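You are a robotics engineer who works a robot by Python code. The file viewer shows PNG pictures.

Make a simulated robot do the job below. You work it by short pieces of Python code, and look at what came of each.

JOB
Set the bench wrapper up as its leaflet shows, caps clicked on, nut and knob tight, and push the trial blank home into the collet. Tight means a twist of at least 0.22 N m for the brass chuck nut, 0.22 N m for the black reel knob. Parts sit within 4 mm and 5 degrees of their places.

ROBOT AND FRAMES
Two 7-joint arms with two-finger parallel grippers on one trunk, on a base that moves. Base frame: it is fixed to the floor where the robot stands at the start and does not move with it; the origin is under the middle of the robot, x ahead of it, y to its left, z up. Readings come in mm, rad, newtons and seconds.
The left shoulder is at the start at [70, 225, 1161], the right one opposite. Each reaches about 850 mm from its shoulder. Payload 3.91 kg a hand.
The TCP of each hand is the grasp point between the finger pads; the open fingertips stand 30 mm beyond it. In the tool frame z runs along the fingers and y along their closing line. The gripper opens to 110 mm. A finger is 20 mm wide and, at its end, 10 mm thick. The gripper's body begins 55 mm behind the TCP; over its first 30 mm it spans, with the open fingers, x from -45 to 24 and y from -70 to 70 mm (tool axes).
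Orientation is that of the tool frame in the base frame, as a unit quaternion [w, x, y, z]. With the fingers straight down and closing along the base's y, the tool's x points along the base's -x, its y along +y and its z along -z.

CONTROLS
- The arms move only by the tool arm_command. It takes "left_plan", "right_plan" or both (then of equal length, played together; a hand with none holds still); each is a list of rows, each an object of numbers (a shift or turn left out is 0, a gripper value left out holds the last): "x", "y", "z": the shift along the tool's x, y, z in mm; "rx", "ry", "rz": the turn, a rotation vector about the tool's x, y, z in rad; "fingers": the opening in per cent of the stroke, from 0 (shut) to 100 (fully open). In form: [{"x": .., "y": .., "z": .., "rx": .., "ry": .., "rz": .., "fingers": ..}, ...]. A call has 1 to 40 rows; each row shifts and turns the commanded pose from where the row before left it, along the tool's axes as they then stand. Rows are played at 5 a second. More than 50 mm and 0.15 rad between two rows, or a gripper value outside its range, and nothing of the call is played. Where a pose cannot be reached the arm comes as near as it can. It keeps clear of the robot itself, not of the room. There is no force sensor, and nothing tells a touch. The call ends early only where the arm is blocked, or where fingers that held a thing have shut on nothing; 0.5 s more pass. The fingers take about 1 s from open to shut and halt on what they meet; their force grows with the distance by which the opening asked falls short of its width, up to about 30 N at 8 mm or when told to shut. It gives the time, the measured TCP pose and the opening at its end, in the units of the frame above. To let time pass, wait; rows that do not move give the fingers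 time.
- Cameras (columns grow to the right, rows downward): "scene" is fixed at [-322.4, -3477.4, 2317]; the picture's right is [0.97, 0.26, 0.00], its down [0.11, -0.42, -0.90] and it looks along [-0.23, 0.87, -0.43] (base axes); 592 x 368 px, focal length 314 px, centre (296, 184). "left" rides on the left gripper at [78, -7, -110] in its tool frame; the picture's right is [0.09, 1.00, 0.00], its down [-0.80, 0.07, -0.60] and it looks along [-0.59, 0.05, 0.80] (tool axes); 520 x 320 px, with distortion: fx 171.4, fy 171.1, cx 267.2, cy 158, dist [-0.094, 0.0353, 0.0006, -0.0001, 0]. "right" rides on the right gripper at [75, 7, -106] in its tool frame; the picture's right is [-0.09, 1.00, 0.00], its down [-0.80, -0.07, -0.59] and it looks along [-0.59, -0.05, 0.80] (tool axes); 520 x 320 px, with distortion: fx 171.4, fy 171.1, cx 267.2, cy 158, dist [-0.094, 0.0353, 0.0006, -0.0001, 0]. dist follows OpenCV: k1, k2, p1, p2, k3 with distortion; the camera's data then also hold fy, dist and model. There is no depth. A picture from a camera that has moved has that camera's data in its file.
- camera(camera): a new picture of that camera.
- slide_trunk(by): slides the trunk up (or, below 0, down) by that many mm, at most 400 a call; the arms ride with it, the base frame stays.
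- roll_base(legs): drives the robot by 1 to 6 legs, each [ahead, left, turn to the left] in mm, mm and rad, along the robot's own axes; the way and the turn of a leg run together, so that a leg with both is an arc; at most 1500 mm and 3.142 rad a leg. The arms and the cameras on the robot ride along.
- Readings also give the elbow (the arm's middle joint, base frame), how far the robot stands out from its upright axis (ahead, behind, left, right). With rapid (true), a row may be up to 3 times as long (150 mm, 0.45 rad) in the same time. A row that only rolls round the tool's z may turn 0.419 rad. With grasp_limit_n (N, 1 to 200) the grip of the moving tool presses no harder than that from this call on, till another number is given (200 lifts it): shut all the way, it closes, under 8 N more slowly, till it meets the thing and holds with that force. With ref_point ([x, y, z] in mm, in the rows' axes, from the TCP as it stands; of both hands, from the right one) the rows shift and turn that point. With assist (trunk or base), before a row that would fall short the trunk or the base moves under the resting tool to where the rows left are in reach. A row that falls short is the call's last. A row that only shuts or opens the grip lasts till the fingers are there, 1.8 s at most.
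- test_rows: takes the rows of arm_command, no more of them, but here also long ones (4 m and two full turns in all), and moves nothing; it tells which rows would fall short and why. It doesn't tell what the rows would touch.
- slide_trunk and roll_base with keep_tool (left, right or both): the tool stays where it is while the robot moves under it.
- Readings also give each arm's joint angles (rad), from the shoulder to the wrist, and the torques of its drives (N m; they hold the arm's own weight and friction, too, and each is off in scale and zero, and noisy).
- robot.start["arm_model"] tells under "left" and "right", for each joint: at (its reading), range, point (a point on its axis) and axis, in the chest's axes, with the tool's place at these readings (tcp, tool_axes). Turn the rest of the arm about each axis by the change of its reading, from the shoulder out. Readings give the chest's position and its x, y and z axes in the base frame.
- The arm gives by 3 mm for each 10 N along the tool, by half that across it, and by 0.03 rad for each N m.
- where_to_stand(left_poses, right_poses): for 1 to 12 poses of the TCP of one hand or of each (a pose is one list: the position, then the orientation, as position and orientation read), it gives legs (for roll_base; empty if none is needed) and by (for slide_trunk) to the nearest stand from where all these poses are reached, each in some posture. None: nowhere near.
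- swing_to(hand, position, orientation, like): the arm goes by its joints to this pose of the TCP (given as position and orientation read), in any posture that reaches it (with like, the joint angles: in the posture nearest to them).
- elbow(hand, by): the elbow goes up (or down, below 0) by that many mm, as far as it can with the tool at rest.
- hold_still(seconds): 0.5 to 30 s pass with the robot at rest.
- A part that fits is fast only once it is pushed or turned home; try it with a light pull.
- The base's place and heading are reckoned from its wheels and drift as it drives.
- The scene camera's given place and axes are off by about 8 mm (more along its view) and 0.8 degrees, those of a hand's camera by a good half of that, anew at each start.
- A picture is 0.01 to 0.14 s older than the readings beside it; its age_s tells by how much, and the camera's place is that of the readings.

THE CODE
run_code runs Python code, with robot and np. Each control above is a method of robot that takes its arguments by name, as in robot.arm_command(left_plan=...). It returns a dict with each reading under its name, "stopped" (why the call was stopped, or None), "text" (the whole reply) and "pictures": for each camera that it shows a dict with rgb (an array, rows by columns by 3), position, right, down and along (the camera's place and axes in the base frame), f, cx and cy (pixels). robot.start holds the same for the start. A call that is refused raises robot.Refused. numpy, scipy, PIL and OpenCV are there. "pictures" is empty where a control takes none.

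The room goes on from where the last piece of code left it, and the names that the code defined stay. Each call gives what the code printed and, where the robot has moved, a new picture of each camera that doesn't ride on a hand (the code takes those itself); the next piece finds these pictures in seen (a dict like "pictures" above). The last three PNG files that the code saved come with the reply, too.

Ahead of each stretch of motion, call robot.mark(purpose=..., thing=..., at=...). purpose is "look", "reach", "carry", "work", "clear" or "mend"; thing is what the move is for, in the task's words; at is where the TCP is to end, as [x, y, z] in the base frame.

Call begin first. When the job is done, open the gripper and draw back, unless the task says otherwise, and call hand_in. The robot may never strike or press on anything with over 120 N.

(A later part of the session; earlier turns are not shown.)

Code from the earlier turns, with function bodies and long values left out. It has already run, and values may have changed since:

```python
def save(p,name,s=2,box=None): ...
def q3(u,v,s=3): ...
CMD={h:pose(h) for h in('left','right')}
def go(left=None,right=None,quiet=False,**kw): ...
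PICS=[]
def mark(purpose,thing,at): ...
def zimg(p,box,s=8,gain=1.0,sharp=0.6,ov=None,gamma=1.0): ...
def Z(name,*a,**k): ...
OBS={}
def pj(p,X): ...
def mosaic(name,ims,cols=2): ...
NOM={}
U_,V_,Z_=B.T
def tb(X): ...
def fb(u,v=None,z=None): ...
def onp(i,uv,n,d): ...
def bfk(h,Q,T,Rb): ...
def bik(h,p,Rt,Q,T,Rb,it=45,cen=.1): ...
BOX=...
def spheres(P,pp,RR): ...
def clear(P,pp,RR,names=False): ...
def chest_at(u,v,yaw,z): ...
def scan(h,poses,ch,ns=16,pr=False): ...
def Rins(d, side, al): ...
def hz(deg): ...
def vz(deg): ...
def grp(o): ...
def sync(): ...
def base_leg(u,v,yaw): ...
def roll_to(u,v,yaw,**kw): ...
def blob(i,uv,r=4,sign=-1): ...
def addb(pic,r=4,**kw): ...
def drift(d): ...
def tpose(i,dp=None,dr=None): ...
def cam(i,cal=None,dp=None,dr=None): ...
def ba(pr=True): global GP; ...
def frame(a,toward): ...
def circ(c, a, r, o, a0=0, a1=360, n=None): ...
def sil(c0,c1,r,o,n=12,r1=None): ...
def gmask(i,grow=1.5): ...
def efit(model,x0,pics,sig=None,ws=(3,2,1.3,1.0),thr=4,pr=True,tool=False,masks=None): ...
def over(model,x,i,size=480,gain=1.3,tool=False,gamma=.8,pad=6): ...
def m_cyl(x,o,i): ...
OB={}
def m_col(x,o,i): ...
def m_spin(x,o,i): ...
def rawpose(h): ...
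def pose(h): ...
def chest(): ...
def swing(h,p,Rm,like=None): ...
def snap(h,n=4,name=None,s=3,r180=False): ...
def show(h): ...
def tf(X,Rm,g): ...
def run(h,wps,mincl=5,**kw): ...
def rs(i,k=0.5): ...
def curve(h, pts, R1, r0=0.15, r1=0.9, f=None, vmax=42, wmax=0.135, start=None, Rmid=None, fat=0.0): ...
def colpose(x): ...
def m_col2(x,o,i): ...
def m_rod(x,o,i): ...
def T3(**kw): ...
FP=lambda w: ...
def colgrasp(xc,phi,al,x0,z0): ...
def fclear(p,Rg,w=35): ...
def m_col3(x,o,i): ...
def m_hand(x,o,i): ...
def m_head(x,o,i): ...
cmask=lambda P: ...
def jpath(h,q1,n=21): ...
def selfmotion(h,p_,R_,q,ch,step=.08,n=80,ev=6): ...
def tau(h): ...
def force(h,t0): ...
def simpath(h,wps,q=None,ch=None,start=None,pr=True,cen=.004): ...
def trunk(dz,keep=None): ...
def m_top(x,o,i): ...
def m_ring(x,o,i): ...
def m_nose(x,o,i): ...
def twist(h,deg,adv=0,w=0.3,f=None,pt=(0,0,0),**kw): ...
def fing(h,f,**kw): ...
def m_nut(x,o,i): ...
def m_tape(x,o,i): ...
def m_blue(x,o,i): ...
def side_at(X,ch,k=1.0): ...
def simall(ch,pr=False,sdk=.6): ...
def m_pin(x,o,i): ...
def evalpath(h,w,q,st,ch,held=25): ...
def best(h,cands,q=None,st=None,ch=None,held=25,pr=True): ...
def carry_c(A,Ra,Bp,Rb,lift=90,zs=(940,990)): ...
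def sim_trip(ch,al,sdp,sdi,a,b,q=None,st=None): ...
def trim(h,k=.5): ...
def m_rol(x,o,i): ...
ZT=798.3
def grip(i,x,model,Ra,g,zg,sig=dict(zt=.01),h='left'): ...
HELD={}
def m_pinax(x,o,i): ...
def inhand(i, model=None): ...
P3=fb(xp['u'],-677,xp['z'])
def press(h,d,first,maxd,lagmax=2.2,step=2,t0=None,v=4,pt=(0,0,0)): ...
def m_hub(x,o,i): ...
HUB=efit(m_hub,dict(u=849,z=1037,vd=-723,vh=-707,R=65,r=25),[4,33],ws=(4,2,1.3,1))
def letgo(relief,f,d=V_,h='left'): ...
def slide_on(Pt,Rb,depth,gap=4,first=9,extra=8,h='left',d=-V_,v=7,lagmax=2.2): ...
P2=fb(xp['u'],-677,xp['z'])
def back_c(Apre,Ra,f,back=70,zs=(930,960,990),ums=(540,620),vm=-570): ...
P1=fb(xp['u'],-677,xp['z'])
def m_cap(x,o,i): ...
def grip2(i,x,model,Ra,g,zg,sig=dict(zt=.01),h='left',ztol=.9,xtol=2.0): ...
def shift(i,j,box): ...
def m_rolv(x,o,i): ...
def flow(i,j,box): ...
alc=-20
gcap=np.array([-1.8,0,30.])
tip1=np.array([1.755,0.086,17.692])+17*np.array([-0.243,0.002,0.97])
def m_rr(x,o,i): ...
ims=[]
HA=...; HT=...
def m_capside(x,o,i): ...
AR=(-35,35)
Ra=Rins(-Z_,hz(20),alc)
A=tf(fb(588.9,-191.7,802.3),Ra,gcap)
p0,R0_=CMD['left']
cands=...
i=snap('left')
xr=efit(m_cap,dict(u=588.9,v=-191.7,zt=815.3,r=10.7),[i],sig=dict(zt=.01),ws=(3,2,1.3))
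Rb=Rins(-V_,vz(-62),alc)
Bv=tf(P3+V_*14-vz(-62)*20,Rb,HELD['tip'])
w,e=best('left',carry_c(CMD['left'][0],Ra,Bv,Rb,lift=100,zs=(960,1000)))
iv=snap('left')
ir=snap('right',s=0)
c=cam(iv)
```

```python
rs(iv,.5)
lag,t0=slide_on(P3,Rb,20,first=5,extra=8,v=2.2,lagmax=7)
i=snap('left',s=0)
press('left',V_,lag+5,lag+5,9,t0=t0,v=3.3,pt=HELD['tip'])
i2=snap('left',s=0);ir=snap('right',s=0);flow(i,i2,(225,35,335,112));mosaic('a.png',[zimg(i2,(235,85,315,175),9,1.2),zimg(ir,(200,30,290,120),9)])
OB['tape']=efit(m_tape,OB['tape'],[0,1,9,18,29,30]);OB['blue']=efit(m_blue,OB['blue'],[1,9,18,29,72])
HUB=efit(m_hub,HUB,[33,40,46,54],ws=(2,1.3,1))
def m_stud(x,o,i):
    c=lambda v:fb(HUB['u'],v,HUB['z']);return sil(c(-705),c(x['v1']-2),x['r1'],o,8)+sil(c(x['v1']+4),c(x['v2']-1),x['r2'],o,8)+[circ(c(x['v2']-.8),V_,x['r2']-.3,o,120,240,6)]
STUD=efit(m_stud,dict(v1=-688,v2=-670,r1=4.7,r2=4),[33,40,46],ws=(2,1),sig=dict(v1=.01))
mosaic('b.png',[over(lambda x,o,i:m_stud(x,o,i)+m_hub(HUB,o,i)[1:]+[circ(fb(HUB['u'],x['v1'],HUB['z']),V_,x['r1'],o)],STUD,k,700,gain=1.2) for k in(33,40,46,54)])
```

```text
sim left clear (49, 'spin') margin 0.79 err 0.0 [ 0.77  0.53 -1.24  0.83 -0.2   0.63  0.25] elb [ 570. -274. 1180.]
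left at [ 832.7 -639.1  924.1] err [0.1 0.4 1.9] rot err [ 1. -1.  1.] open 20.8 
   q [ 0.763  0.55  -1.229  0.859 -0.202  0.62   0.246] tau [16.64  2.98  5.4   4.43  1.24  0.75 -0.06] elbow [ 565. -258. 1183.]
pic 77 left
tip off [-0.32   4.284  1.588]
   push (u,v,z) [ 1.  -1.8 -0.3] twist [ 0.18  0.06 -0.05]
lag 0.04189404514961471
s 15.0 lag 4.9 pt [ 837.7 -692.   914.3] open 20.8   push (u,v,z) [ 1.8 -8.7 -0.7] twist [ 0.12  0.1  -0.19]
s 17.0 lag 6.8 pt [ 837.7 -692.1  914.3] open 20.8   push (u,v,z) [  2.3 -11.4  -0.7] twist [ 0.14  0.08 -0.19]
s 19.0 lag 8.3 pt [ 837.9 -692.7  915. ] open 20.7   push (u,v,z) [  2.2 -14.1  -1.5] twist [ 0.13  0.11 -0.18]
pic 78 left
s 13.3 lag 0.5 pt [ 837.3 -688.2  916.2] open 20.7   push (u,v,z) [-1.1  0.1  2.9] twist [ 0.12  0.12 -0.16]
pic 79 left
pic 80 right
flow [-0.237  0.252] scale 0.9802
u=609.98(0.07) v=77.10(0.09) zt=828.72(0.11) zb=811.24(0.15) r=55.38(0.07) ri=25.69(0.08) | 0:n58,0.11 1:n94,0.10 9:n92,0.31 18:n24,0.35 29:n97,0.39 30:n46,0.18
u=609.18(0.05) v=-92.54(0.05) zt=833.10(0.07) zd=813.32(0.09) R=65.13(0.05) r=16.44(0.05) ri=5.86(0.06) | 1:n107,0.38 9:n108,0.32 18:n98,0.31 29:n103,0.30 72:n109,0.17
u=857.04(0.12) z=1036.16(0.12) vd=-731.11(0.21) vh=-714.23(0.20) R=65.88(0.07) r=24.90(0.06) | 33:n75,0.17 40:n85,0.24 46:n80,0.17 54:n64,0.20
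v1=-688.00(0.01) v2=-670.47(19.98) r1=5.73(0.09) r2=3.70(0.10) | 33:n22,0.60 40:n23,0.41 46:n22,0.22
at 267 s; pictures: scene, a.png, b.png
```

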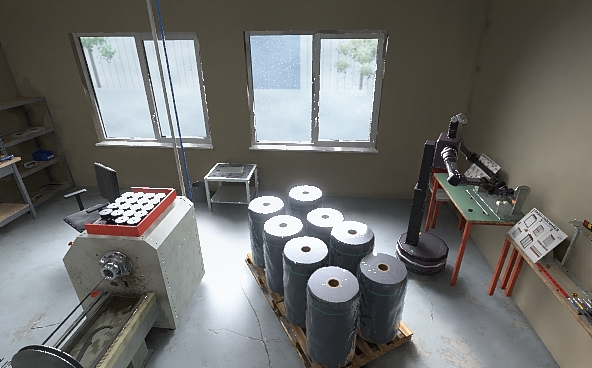

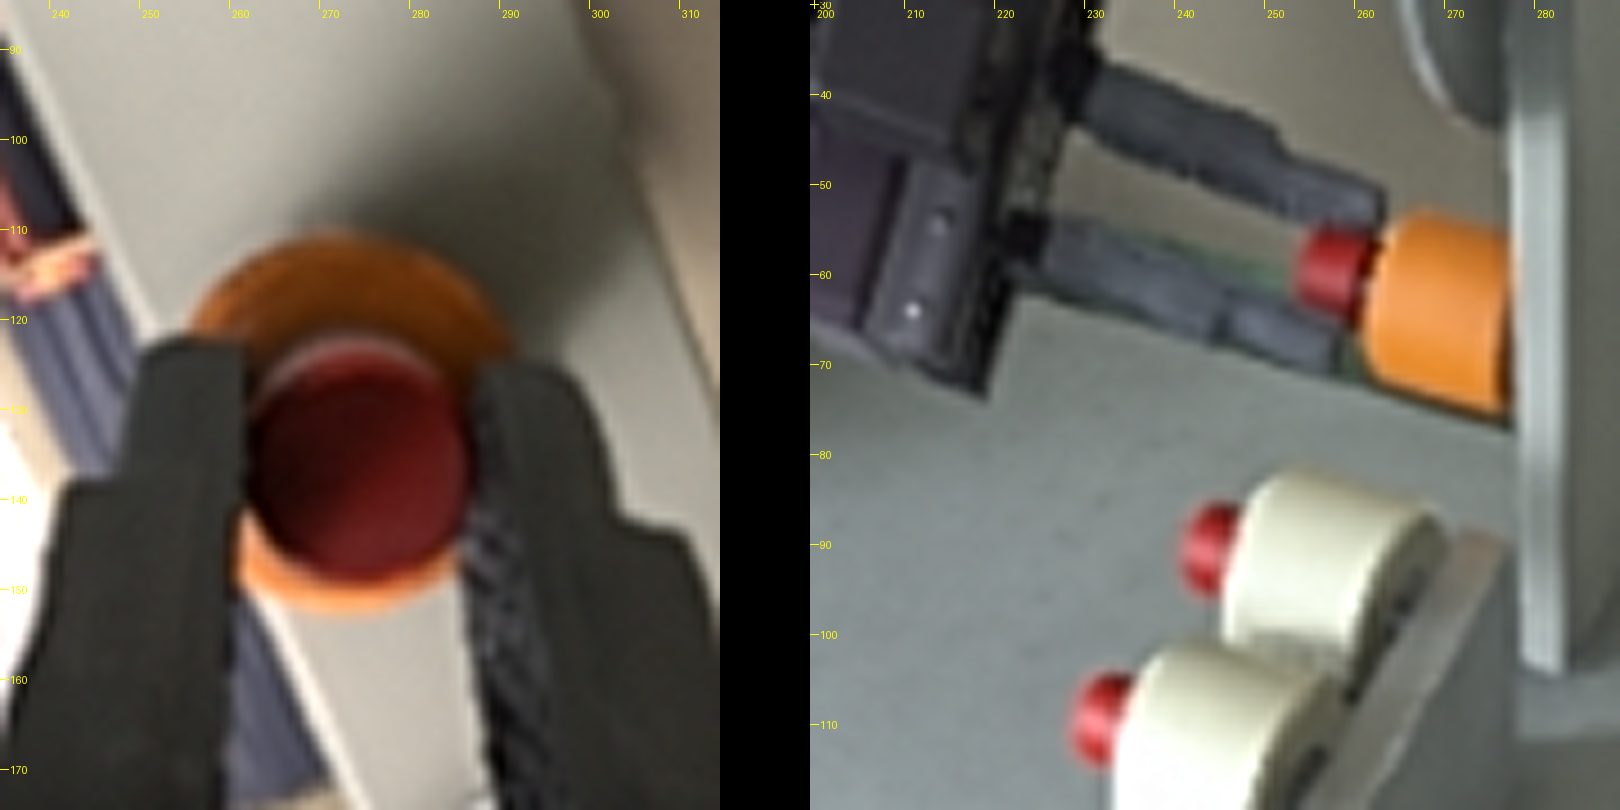

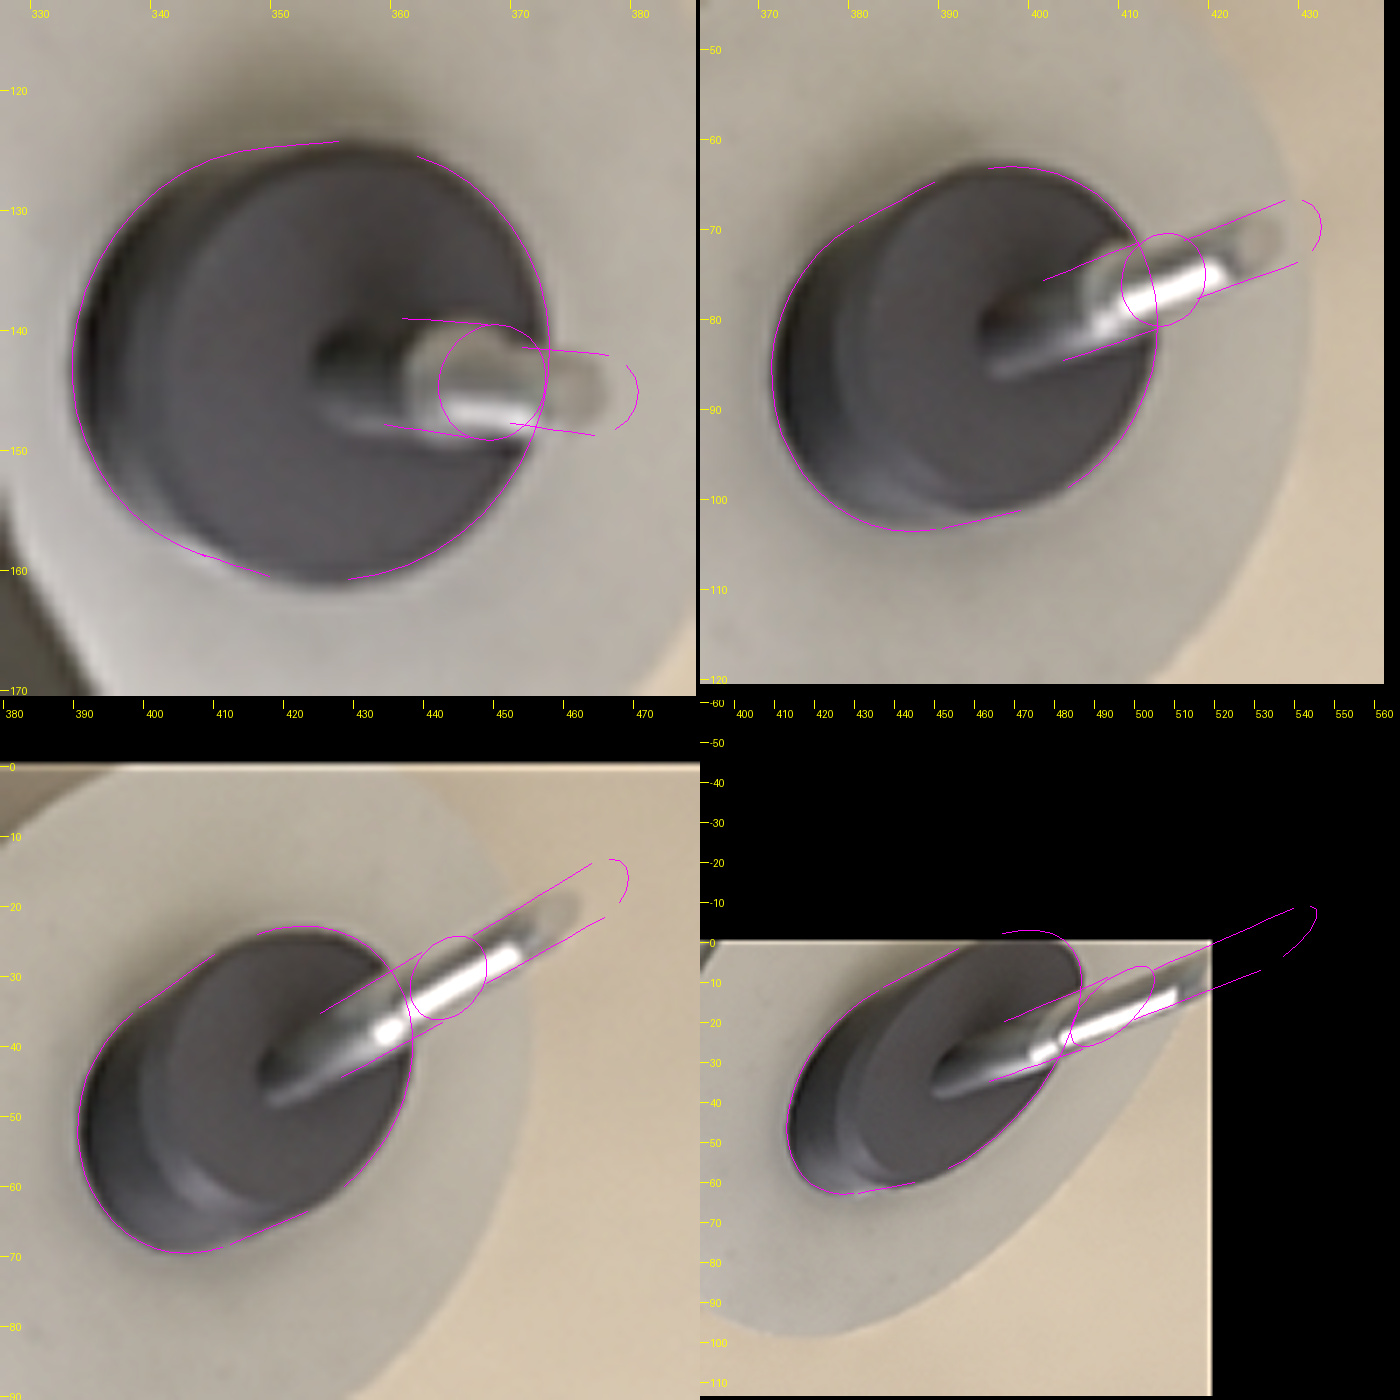

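```python
mark('mend','red cap',tf(P3-V_*16,Rb,HELD['tip']))
pa=CMD['left'][0].copy()
go([dict(p=pa+V_*19,v=6)]);t0=tau('left')
go([dict(p=pa+V_*5,v=3.5)],quiet=True);F=force('left',t0);lag=(CMD['left'][0]-pose('left')[0])@-V_;print(lag);assert lag<3
lag=press('left',-V_,17,24,10,2,t0=t0,v=2.4,pt=HELD['tip'])
i=snap('left',s=0)
press('left',V_,lag+5,lag+5,9,t0=t0,v=3.3,pt=HELD['tip'])
i2=snap('left',s=0);ir=snap('right',s=0);flow(i,i2,(225,35,335,112));flow(78,i,(225,35,335,112));mosaic('a.png',[zimg(i2,(235,85,315,175),9,1.2),zimg(ir,(200,30,290,120),9)])
```

```text
left at [ 831.2 -634.5  923.5] err [-1.5  0.7  1.3] rot err [ 2. -2.  3.] open 20.7 
   q [ 0.754  0.562 -1.22   0.869 -0.209  0.621  0.239] tau [17.03  2.45  5.26  4.52  1.24  0.77 -0.07] elbow [ 564. -258. 1181.]
   push (u,v,z) [-0.3 -0.9  0.9] twist [ 0.17  0.05 -0.01]
0.35889139306821016
s 17.0 lag 8.6 pt [ 837.6 -691.1  915.1] open 20.7   push (u,v,z) [  2.6 -11.6  -0.4] twist [ 0.17  0.07 -0.07]
s 19.0 lag 8.3 pt [ 837.3 -693.4  915.2] open 20.7   push (u,v,z) [  3.5 -13.3  -0.5] twist [ 0.12  0.07 -0.08]
s 21.0 lag 10.3 pt [ 837.3 -693.4  915.2] open 20.6   push (u,v,z) [  5.3 -16.4  -1.9] twist [ 0.17  0.11 -0.11]
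pic 81 left
s 15.3 lag 5.0 pt [ 837.3 -693.4  915.2] open 20.6   push (u,v,z) [-2.3  4.   4.2] twist [0.11 0.   0.12]
pic 82 left
pic 83 right
flow [-0.16  -0.266] scale 1.0024
flow [ 0.063 -0.052] scale 1.0002
at 273 s; pictures: scene, a.png
```

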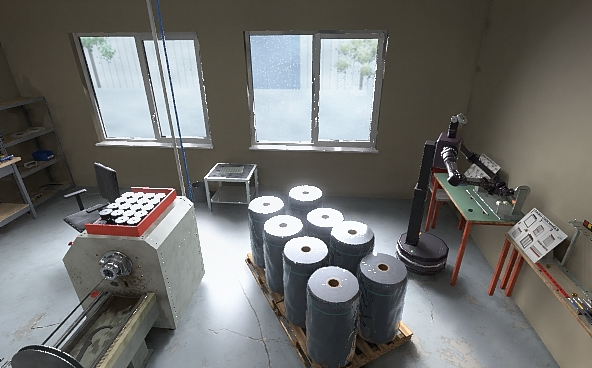

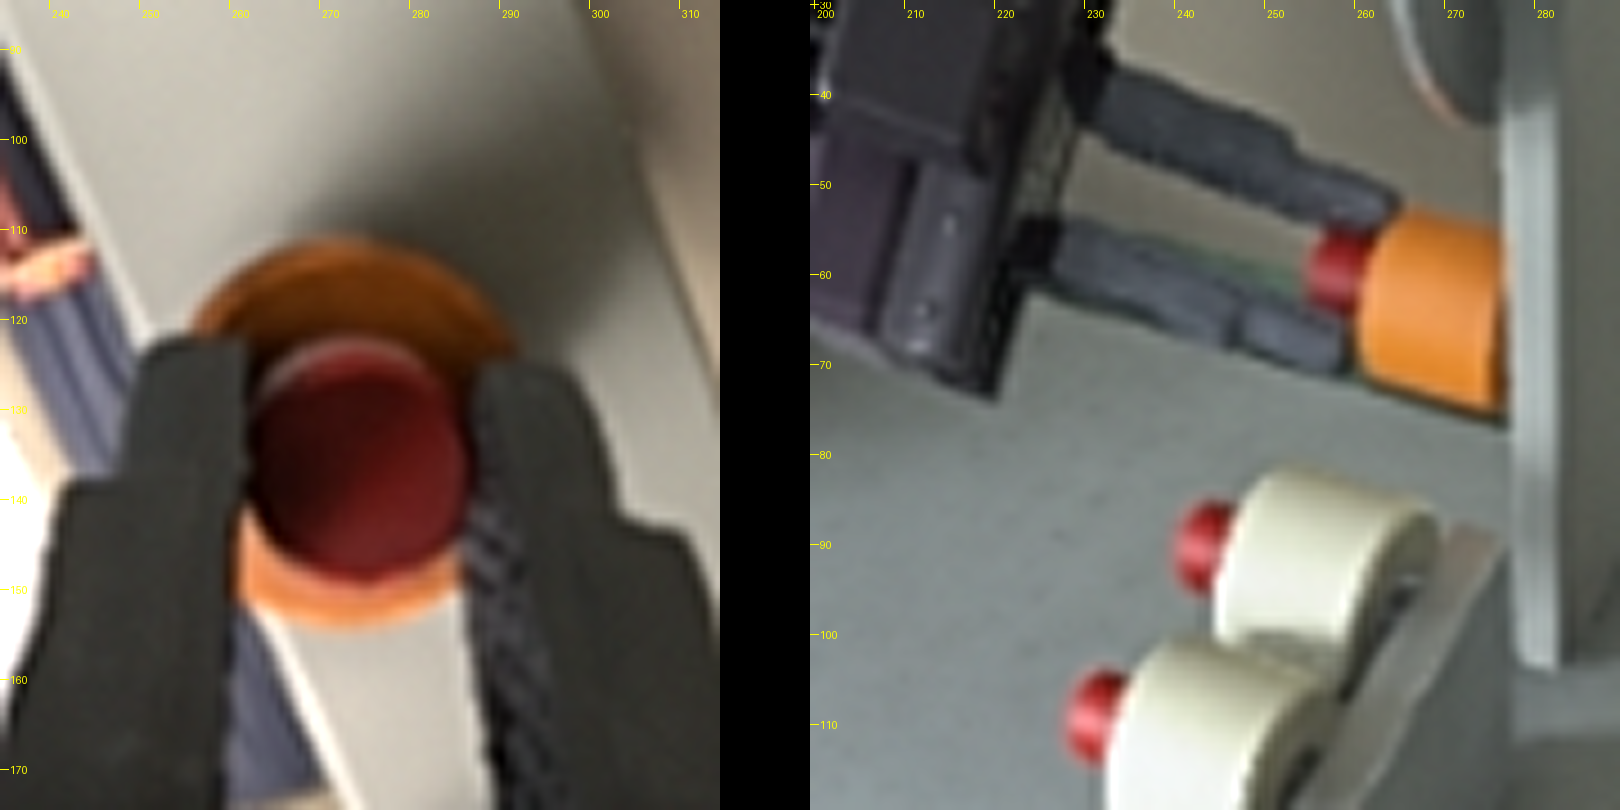

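```python
mark('work','red cap',CMD['left'][0]+V_*2)
press('left',V_,2,2,9,t0=t0,pt=HELD['tip'])
HUB=efit(m_hub,HUB,[4,33,40,46,54,75,30],ws=(2,1.3,1),masks={75:lambda P:P[:,0]<300})
def m_stud2(x,o,i):
    c=lambda v:fb(x['u'],v,x['z']);return sil(c(-690),c(x['v2']-1),x['r2'],o,8)+[circ(c(x['v2']-.8),V_,x['r2']-.3,o,110,250,10)]
STUD=efit(m_stud2,dict(u=HUB['u'],z=HUB['z'],v2=-675,r2=3.8),[33,40,46],ws=(2,1),thr=2)
print(T3(p4=OBS['stud'][4],p33=(375,145),p40=(425.5,71.3),p46=(458.7,21.8)))
mosaic('a.png',[zimg(18,(300,0,440,70),6),zimg(30,(60,170,130,240),6),zimg(29,(0,50,80,110),8),zimg(21,(190,50,250,100),9),zimg(17,(325,110,365,150),10),zimg(0,(320,105,370,155),9)])
for k,uv in((9,(45,175)),(9,(58,200.5)),(9,(52,202)),(72,q3(153,167)),(72,q3(90,152)),(18,q3(1015,157)),(29,q3(191,230)),(29,q3(127,281)),(1,(453.5,129.5)),(1,(467,104.5))): print(k,tb(onp(k,uv,Z_,ZT)).round())
```

```text
s 2.0 lag 0.2 pt [ 837.6 -686.6  914.4] open 20.6   push (u,v,z) [-1.9  1.4  3.4] twist [ 0.12  0.06 -0.1 ]
u=856.87(0.12) z=1036.04(0.12) vd=-730.92(0.21) vh=-714.00(0.21) R=65.81(0.07) r=24.85(0.06) | 4:n16,0.64 33:n73,0.16 40:n85,0.28 46:n78,0.16 54:n66,0.21 75:n9,0.86 30:n0,0.00
u=857.61(0.17) z=1036.19(0.17) v2=-675.03(0.23) r2=3.44(0.06) | 33:n20,0.17 40:n25,0.13 46:n26,0.18
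(array([ 855.1, -672.2, 1033.8]), array([1.1, 1. , 0.3, 1.5]))
9 [654.  43. 798.]
9 [566.  44. 798.]
9 [567.  74. 798.]
72 [565.  37. 798.]
72 [561.  52. 798.]
18 [567.  34. 798.]
29 [652.  38. 798.]
29 [567.  41. 798.]
1 [654.  38. 798.]
1 [568.  42. 798.]
at 274 s; pictures: scene, a.png
```

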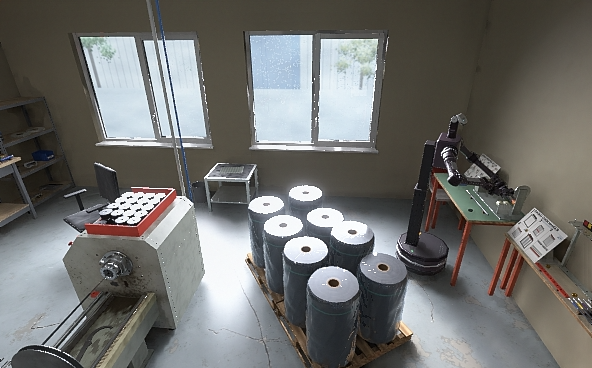

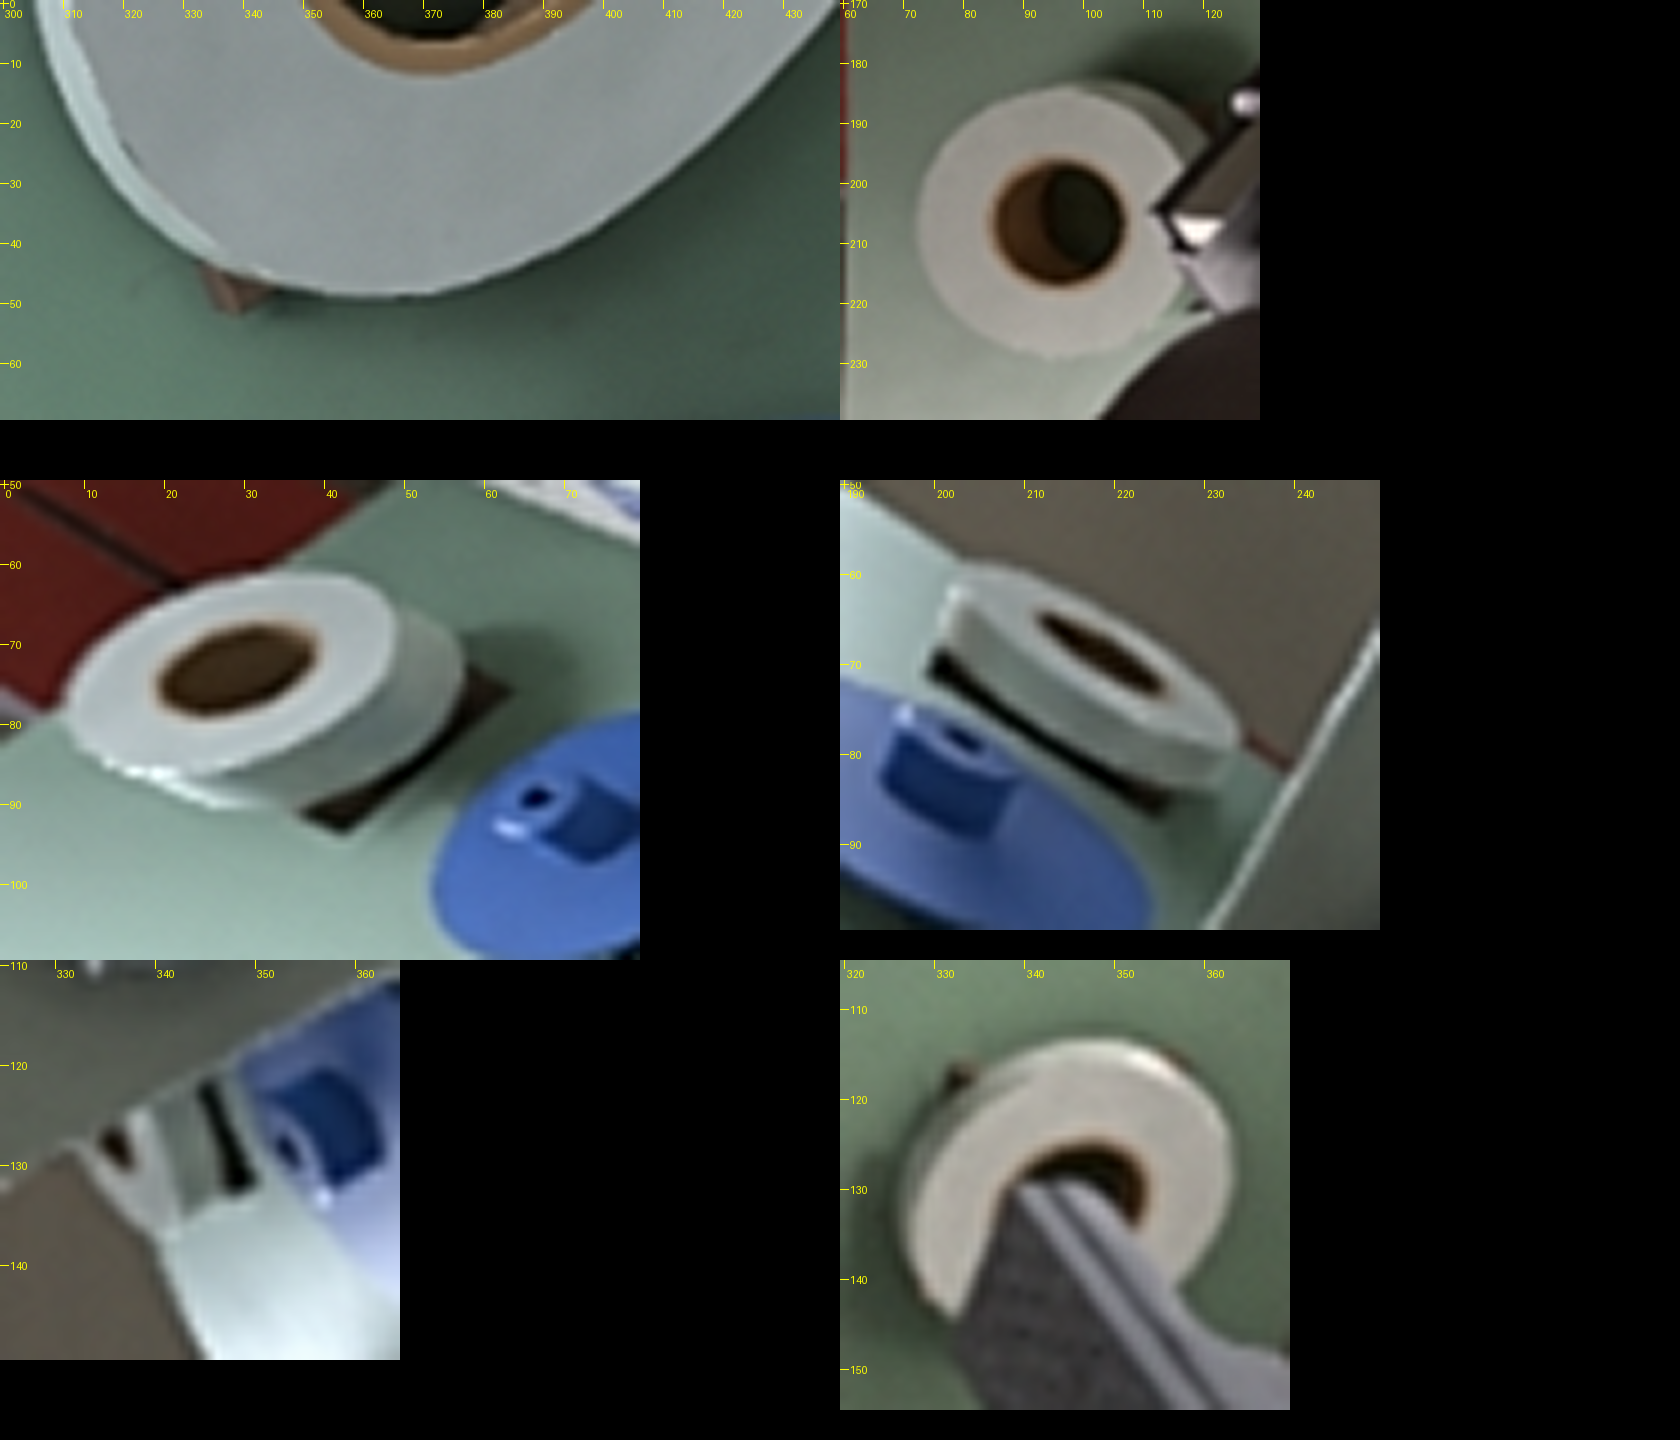

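```python
mark('mend','red cap',tf(P3-V_*16,Rb,HELD['tip']))
pa=CMD['left'][0].copy()
go([dict(p=pa+V_*20,v=6)]);t0=tau('left')
go([dict(p=pa+V_*3,v=3.5)],quiet=True);F=force('left',t0);lag=(CMD['left'][0]-pose('left')[0])@-V_;print(lag);assert lag<3
def stepwatch(d,steps,ref=None,box=(180,20,380,105),stoplag=None,v=2.5):
    for s in steps:
        lag=press('left',d,s,s,99,t0=t0,v=v,pt=HELD['tip']);k=snap('left',3,s=0)
        if ref is None: ref=k
        flow(ref,k,box);shift(ref,k,(258,126,290,150))
        if stoplag is not None and lag<stoplag: break
    return ref,k
ref,k=stepwatch(-V_,[10,4,4,4,4,4])
Z('a.png',k,(215,60,335,175),8,1.2)
```

```text
left at [ 831.6 -631.9  923.1] err [-1.   1.   0.9] rot err [ 1. -0.  5.] open 20.6 
   q [ 0.749  0.565 -1.211  0.873 -0.216  0.623  0.23 ] tau [17.42  2.59  5.16  4.52  1.18  0.69 -0.07] elbow [ 562. -253. 1182.]
   push (u,v,z) [-0.4 -0.7 -0. ] twist [-0.11 -0.07  0.07]
0.6046157123437748
s 10.0 lag 1.7 pt [ 837.7 -691.7  914.7] open 20.6   push (u,v,z) [-0.8 -3.   1.6] twist [ 0.09 -0.01  0.1 ]
pic 84 left
flow [-0.  0.] scale 1.0000
red shift [0. 0. 0.]
s 4.0 lag 5.6 pt [ 837.6 -691.8  914.7] open 20.6   push (u,v,z) [-0.5 -8.2  0.6] twist [ 0.    0.04 -0.04]
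pic 85 left
flow [-0.124  0.258] scale 1.0042
red shift [-0.048 -0.007 -0.012]
s 4.0 lag 8.3 pt [ 839.2 -693.1  914.8] open 20.6   push (u,v,z) [ -1.4 -12.4   0.7] twist [-0.04 -0.02  0.16]
pic 86 left
flow [ 0.069 -0.323] scale 1.0053
red shift [-0.003 -0.133 -0.098]
s 4.0 lag 12.3 pt [ 839.2 -693.1  914.9] open 20.7   push (u,v,z) [  4.6 -19.8  -2.2] twist [ 0.    0.05 -0.03]
pic 87 left
flow [ 0.243 -0.256] scale 1.0046
red shift [ 0.011 -0.158 -0.095]
s 4.0 lag 16.3 pt [ 839.1 -693.1  914.8] open 20.8   push (u,v,z) [  8.5 -27.4  -3.3] twist [ 0.04  0.07 -0.06]
pic 88 left
flow [0.358 0.001] scale 1.0037
red shift [ 0.027 -0.099 -0.058]
s 4.0 lag 20.0 pt [ 838.1 -693.4  914.2] open 20.9   push (u,v,z) [  9.1 -32.   -4.7] twist [-0.06  0.04 -0.01]
pic 89 left
flow [0.27  0.577] scale 1.0064
red shift [ 0.169 -0.183 -0.047]
at 281 s; pictures: scene, a.png
```

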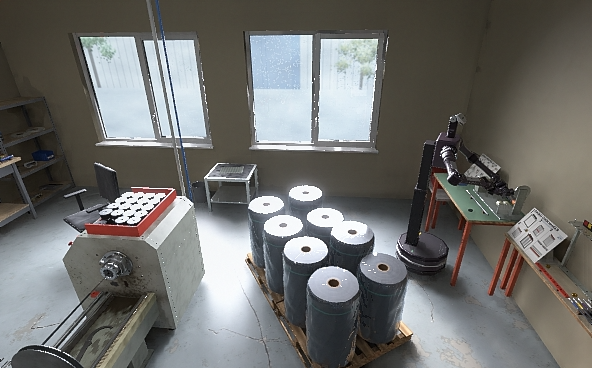

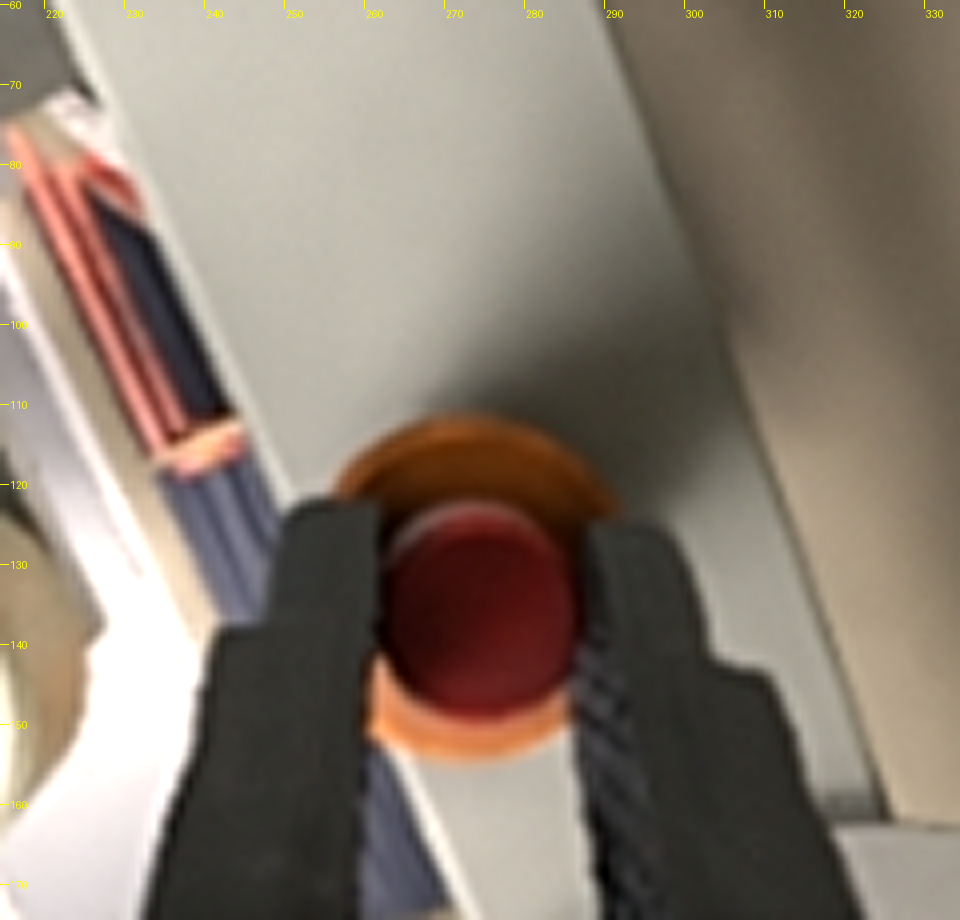

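```python
press('left',V_,20,20,99,t0=t0,v=4,pt=HELD['tip'])
ref,k=stepwatch(V_,[3.5,1.5,1.5,1.5,1.5],ref=85,stoplag=2,v=1.5)
```

```text
s 20.0 lag 0.1 pt [ 838.2 -693.5  914.3] open 20.8   push (u,v,z) [-3.6  1.2  6.1] twist [-0.05 -0.12  0.14]
s 3.5 lag 3.5 pt [ 838.1 -693.5  914.4] open 20.8   push (u,v,z) [-6.3  7.2  7.2] twist [-0.06 -0.09  0.15]
pic 90 left
flow [ 0.094 -0.63 ] scale 1.0054
red shift [ 0.128 -0.015  0.023]
s 1.5 lag 0.3 pt [ 837.9 -688.8  913.8] open 20.8   push (u,v,z) [-3.2  2.4  4.4] twist [-0.01  0.03 -0.08]
pic 91 left
flow [-0.093 -0.398] scale 0.9817
red shift [ 0.223 -0.204 -0.046]
at 283 s; pictures: scene
```

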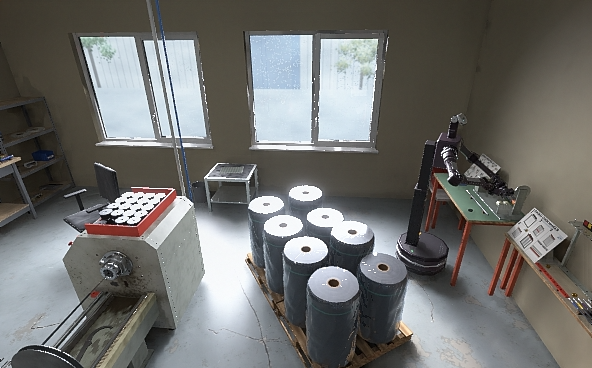

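```python
pa=CMD['left'][0].copy()
go([dict(p=pa+V_*20,v=6)]);t0=tau('left');trim('left',.5);pa=CMD['left'][0]-V_*20
go([dict(p=pa+V_*4,v=3.5)],quiet=True);F=force('left',t0);lag=(CMD['left'][0]-pose('left')[0])@-V_;print(lag);assert lag<3
ref,k=stepwatch(-V_,[17.5],ref=85)
lag=(CMD['left'][0]-tpose(k)[0])@-V_;print('lag',lag)
ref,k=stepwatch(V_,[lag+2.0],ref=85,v=2)
```

```text
left at [ 832.4 -633.3  923.3] err [-0.2  1.7  1.1] rot err [-1. -1. -4.] open 20.8 
   q [ 0.75   0.557 -1.203  0.86  -0.229  0.63   0.22 ] tau [16.57  3.42  5.37  5.14  1.26  0.61 -0.05] elbow [ 561. -257. 1179.]
   push (u,v,z) [-0.2 -1.1  0.4] twist [ 0.02 -0.01 -0.03]
-1.3260097994341402
s 17.5 lag 8.1 pt [ 838.  -693.   913.9] open 20.8   push (u,v,z) [  2.2 -12.6  -1.4] twist [ 0.04  0.08 -0.35]
pic 92 left
flow [ 0.226 -0.51 ] scale 1.0060
red shift [ 0.177 -0.036  0.023]
lag 8.04344770078401
s 10.0 lag 1.9 pt [ 837.9 -692.9  913.9] open 20.8   push (u,v,z) [-2.9  1.1  5.6] twist [-0.06 -0.01 -0.13]
pic 93 left
flow [ 0.349 -0.654] scale 1.0052
red shift [ 0.198 -0.043 -0.017]
at 289 s; pictures: scene
```

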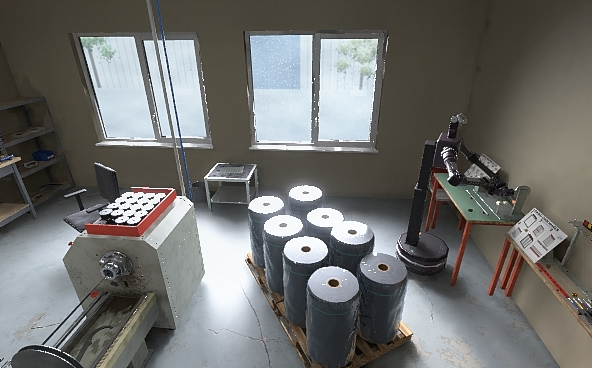

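```python
ref,k=stepwatch(V_,[1.2],ref=92,v=1)
```

```text
s 1.2 lag 3.1 pt [ 837.9 -692.9  913.9] open 20.8   push (u,v,z) [-3.4  2.4  6.3] twist [ 0.03  0.02 -0.12]
pic 94 left
flow [ 0.132 -0.253] scale 1.0003
red shift [ 0.005 -0.012 -0.04 ]
at 290 s; pictures: scene
```

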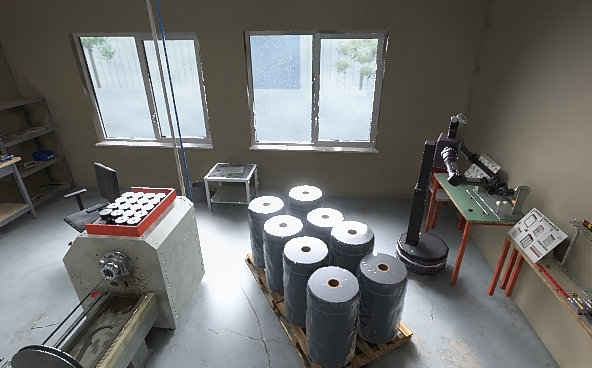

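```python
BOX['or']=((816,-731,894),(858,-674,935));BOX['disc']=((790,-734,970),(923,-730,1102));BOX['stud']=((832,-731,1011),(882,-674,1061))
Ra=Rins(-Z_,hz(25),0);gt=np.array([0,-39.4,30.]);A=tf(fb(610,77,819.3),Ra,gt)
mark('clear','red cap',CMD['left'][0]-CMD['left'][1][:,2]*40)
letgo(-4.5,44)
p0,R0_=CMD['left']
cands={(um,zm,r0):curve('left',[p0+V_*42-U_*20+Z_*15,fb(um,-570,zm),A+Z_*110,A+Z_*45],Ra,r0,r1) for um in(560,620) for zm in(960,1010) for r0,r1 in((.15,.7),(.2,.95),(.35,.98))}
w,e=best('left',cands);assert e['cl']>8 and e['err']<5
mark('reach','tape reel',A);run('left',w+[dict()])
i=snap('left');ir=snap('right',s=0);Z('b.png',ir,(200,40,300,140),8)
xt=efit(m_tape,OB['tape'],[i],sig=dict(zt=.01,zb=.01),ws=(3,2,1.3));over(m_tape,xt,i,800,gain=1).save('a.png')
```

```text
best (560, 960, 0.2) mg 0.47 err 0 cl 37 n 23 dq 0.21 [-0.04  1.71 -1.12  1.32 -0.44  0.36 -0.82]
sim left clear (36, 'head') margin 0.47 err 0.0 [-0.03  1.7  -1.12  1.32 -0.44  0.36 -0.82] elb [ 469.  -50. 1389.]
left at [625.   42.7 893.6] err [-1.6  1.4 -0.7] rot err [-4.  1.  7.] open 43.9 
   q [ 0.03   1.698 -1.176  1.314 -0.449  0.363 -0.831] tau [ 4.2  17.09  2.61 -1.87 -0.06 -0.09 -0.05] elbow [ 463.  -41. 1386.]
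pic 95 left
pic 96 right
u=609.01(0.07) v=76.68(0.07) zt=828.72(0.01) zb=811.24(0.01) r=54.90(0.06) ri=25.38(0.07) | 95:n81,0.20
at 296 s; pictures: scene, l.png, b.png, a.png
```

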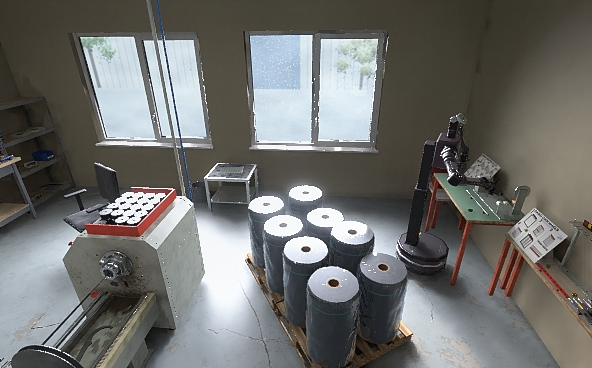

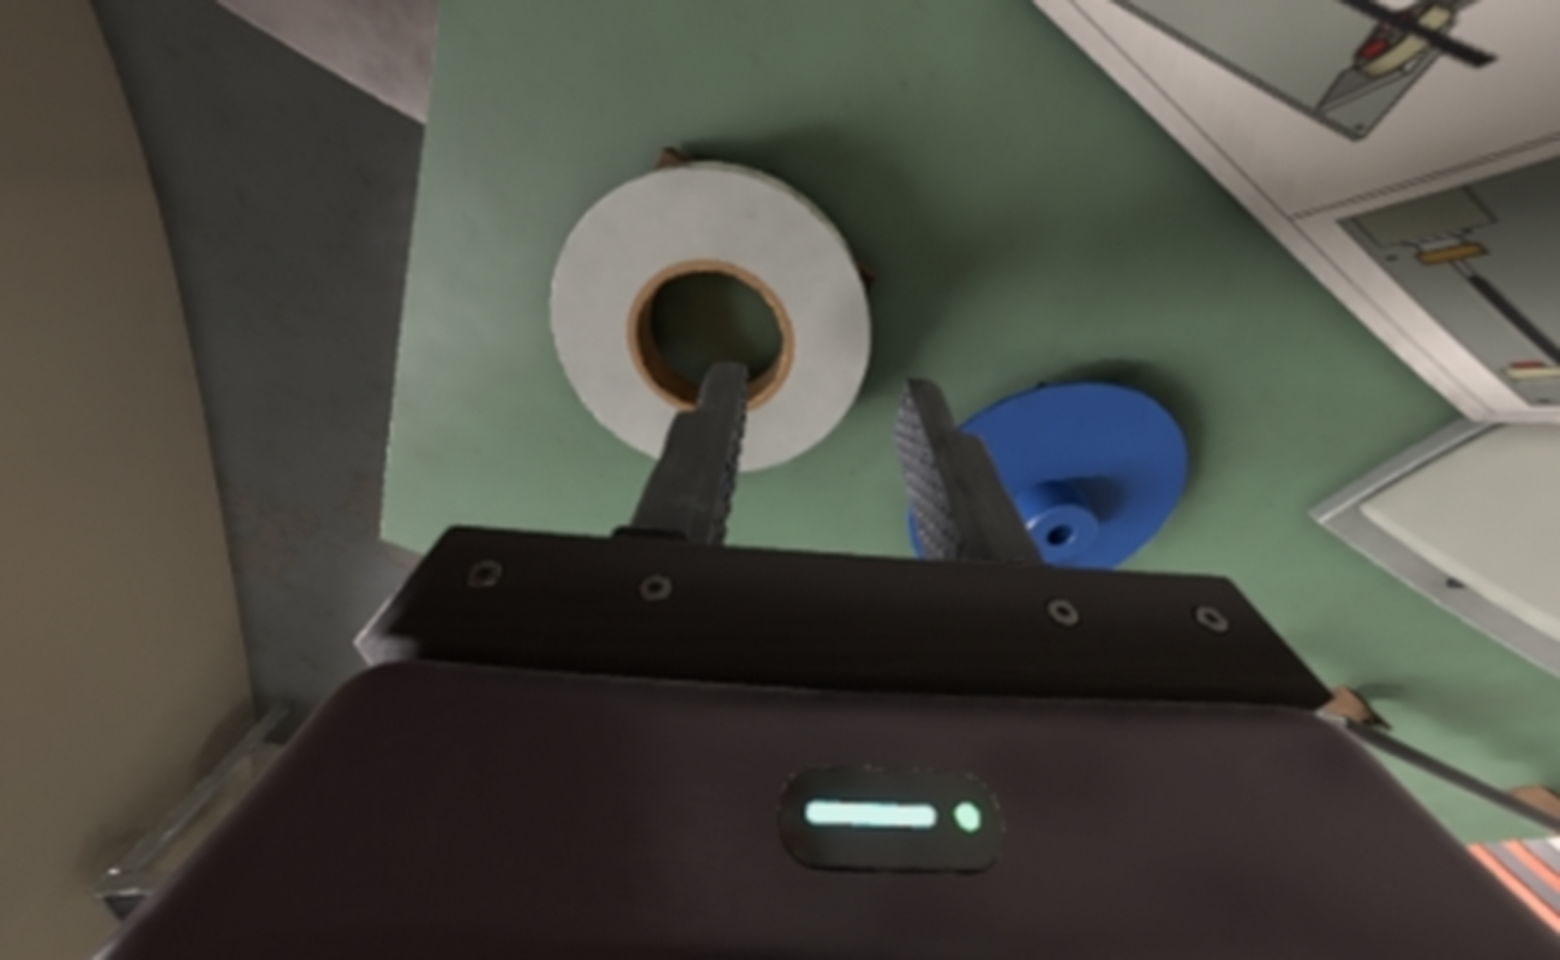

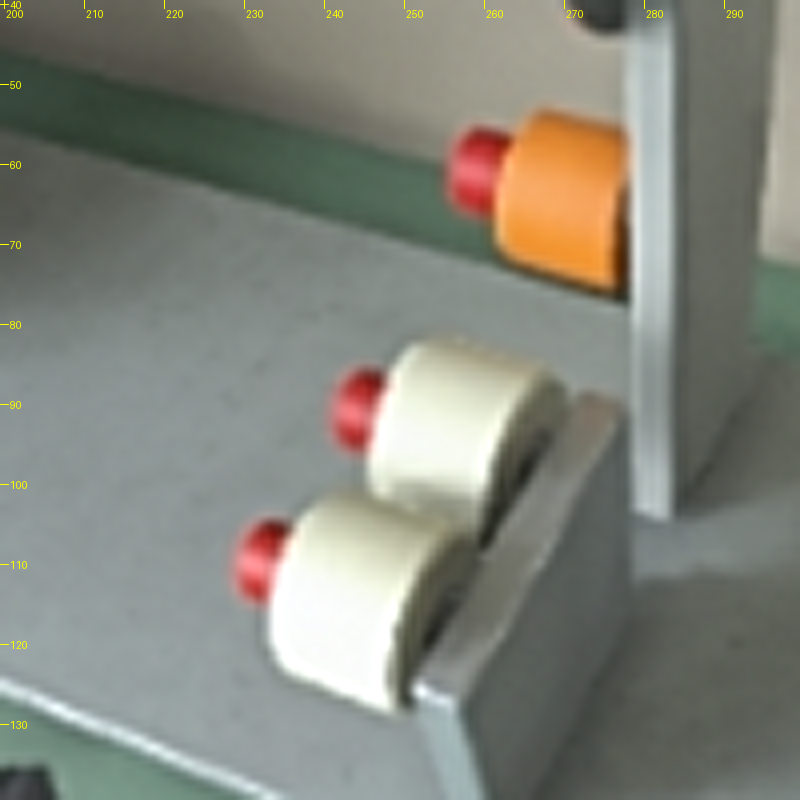

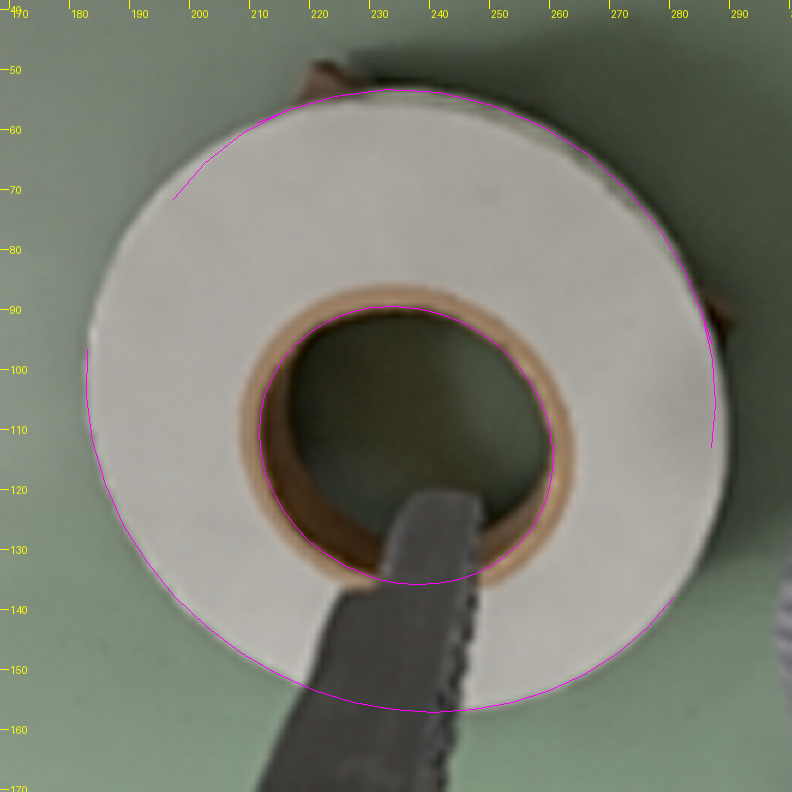

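```python
import inspect
print(BOX)
save(PICS[95],'l.png',3)
over(m_tape,xt,95,720).save('a.png')
```

```text
{'table': ((403, -858, 760), (952, 192, 797)), 'plate': ((679, -831, 797), (902, -233, 811)), 'head': ((692, -311, 811), (781, -233, 967)), 'spin': ((711, -374, 891), (759, -311, 940)), 'tail': ((692, -746, 811), (775, -733, 905)), 'up': ((818, -745, 811), (878, -729, 1050)), 'disc': ((790, -734, 970), (923, -730, 1102)), 'lf1': ((742, -230, 797), (800, 200, 890)), 'lf2': ((800, -230, 797), (860, 200, 990)), 'lf3': ((860, -230, 797), (920, 200, 1080)), 'wall': ((965, -3000, 0), (1100, 3000, 3000)), 'rod': ((574, -803, 797), (596, -302, 837)), 'tape': ((554, 21, 797), (665, 132, 831)), 'blue': ((593, -110, 797), (627, -76, 834)), 'pins': ((696, -733, 886), (772, -674, 908)), 'rol2': ((682, -731, 872), (786, -693, 923)), 'stud': ((832, -731, 1011), (882, -674, 1061)), 'or': ((816, -731, 894), (858, -674, 935))}
at 296 s; pictures: l.png, a.png
```

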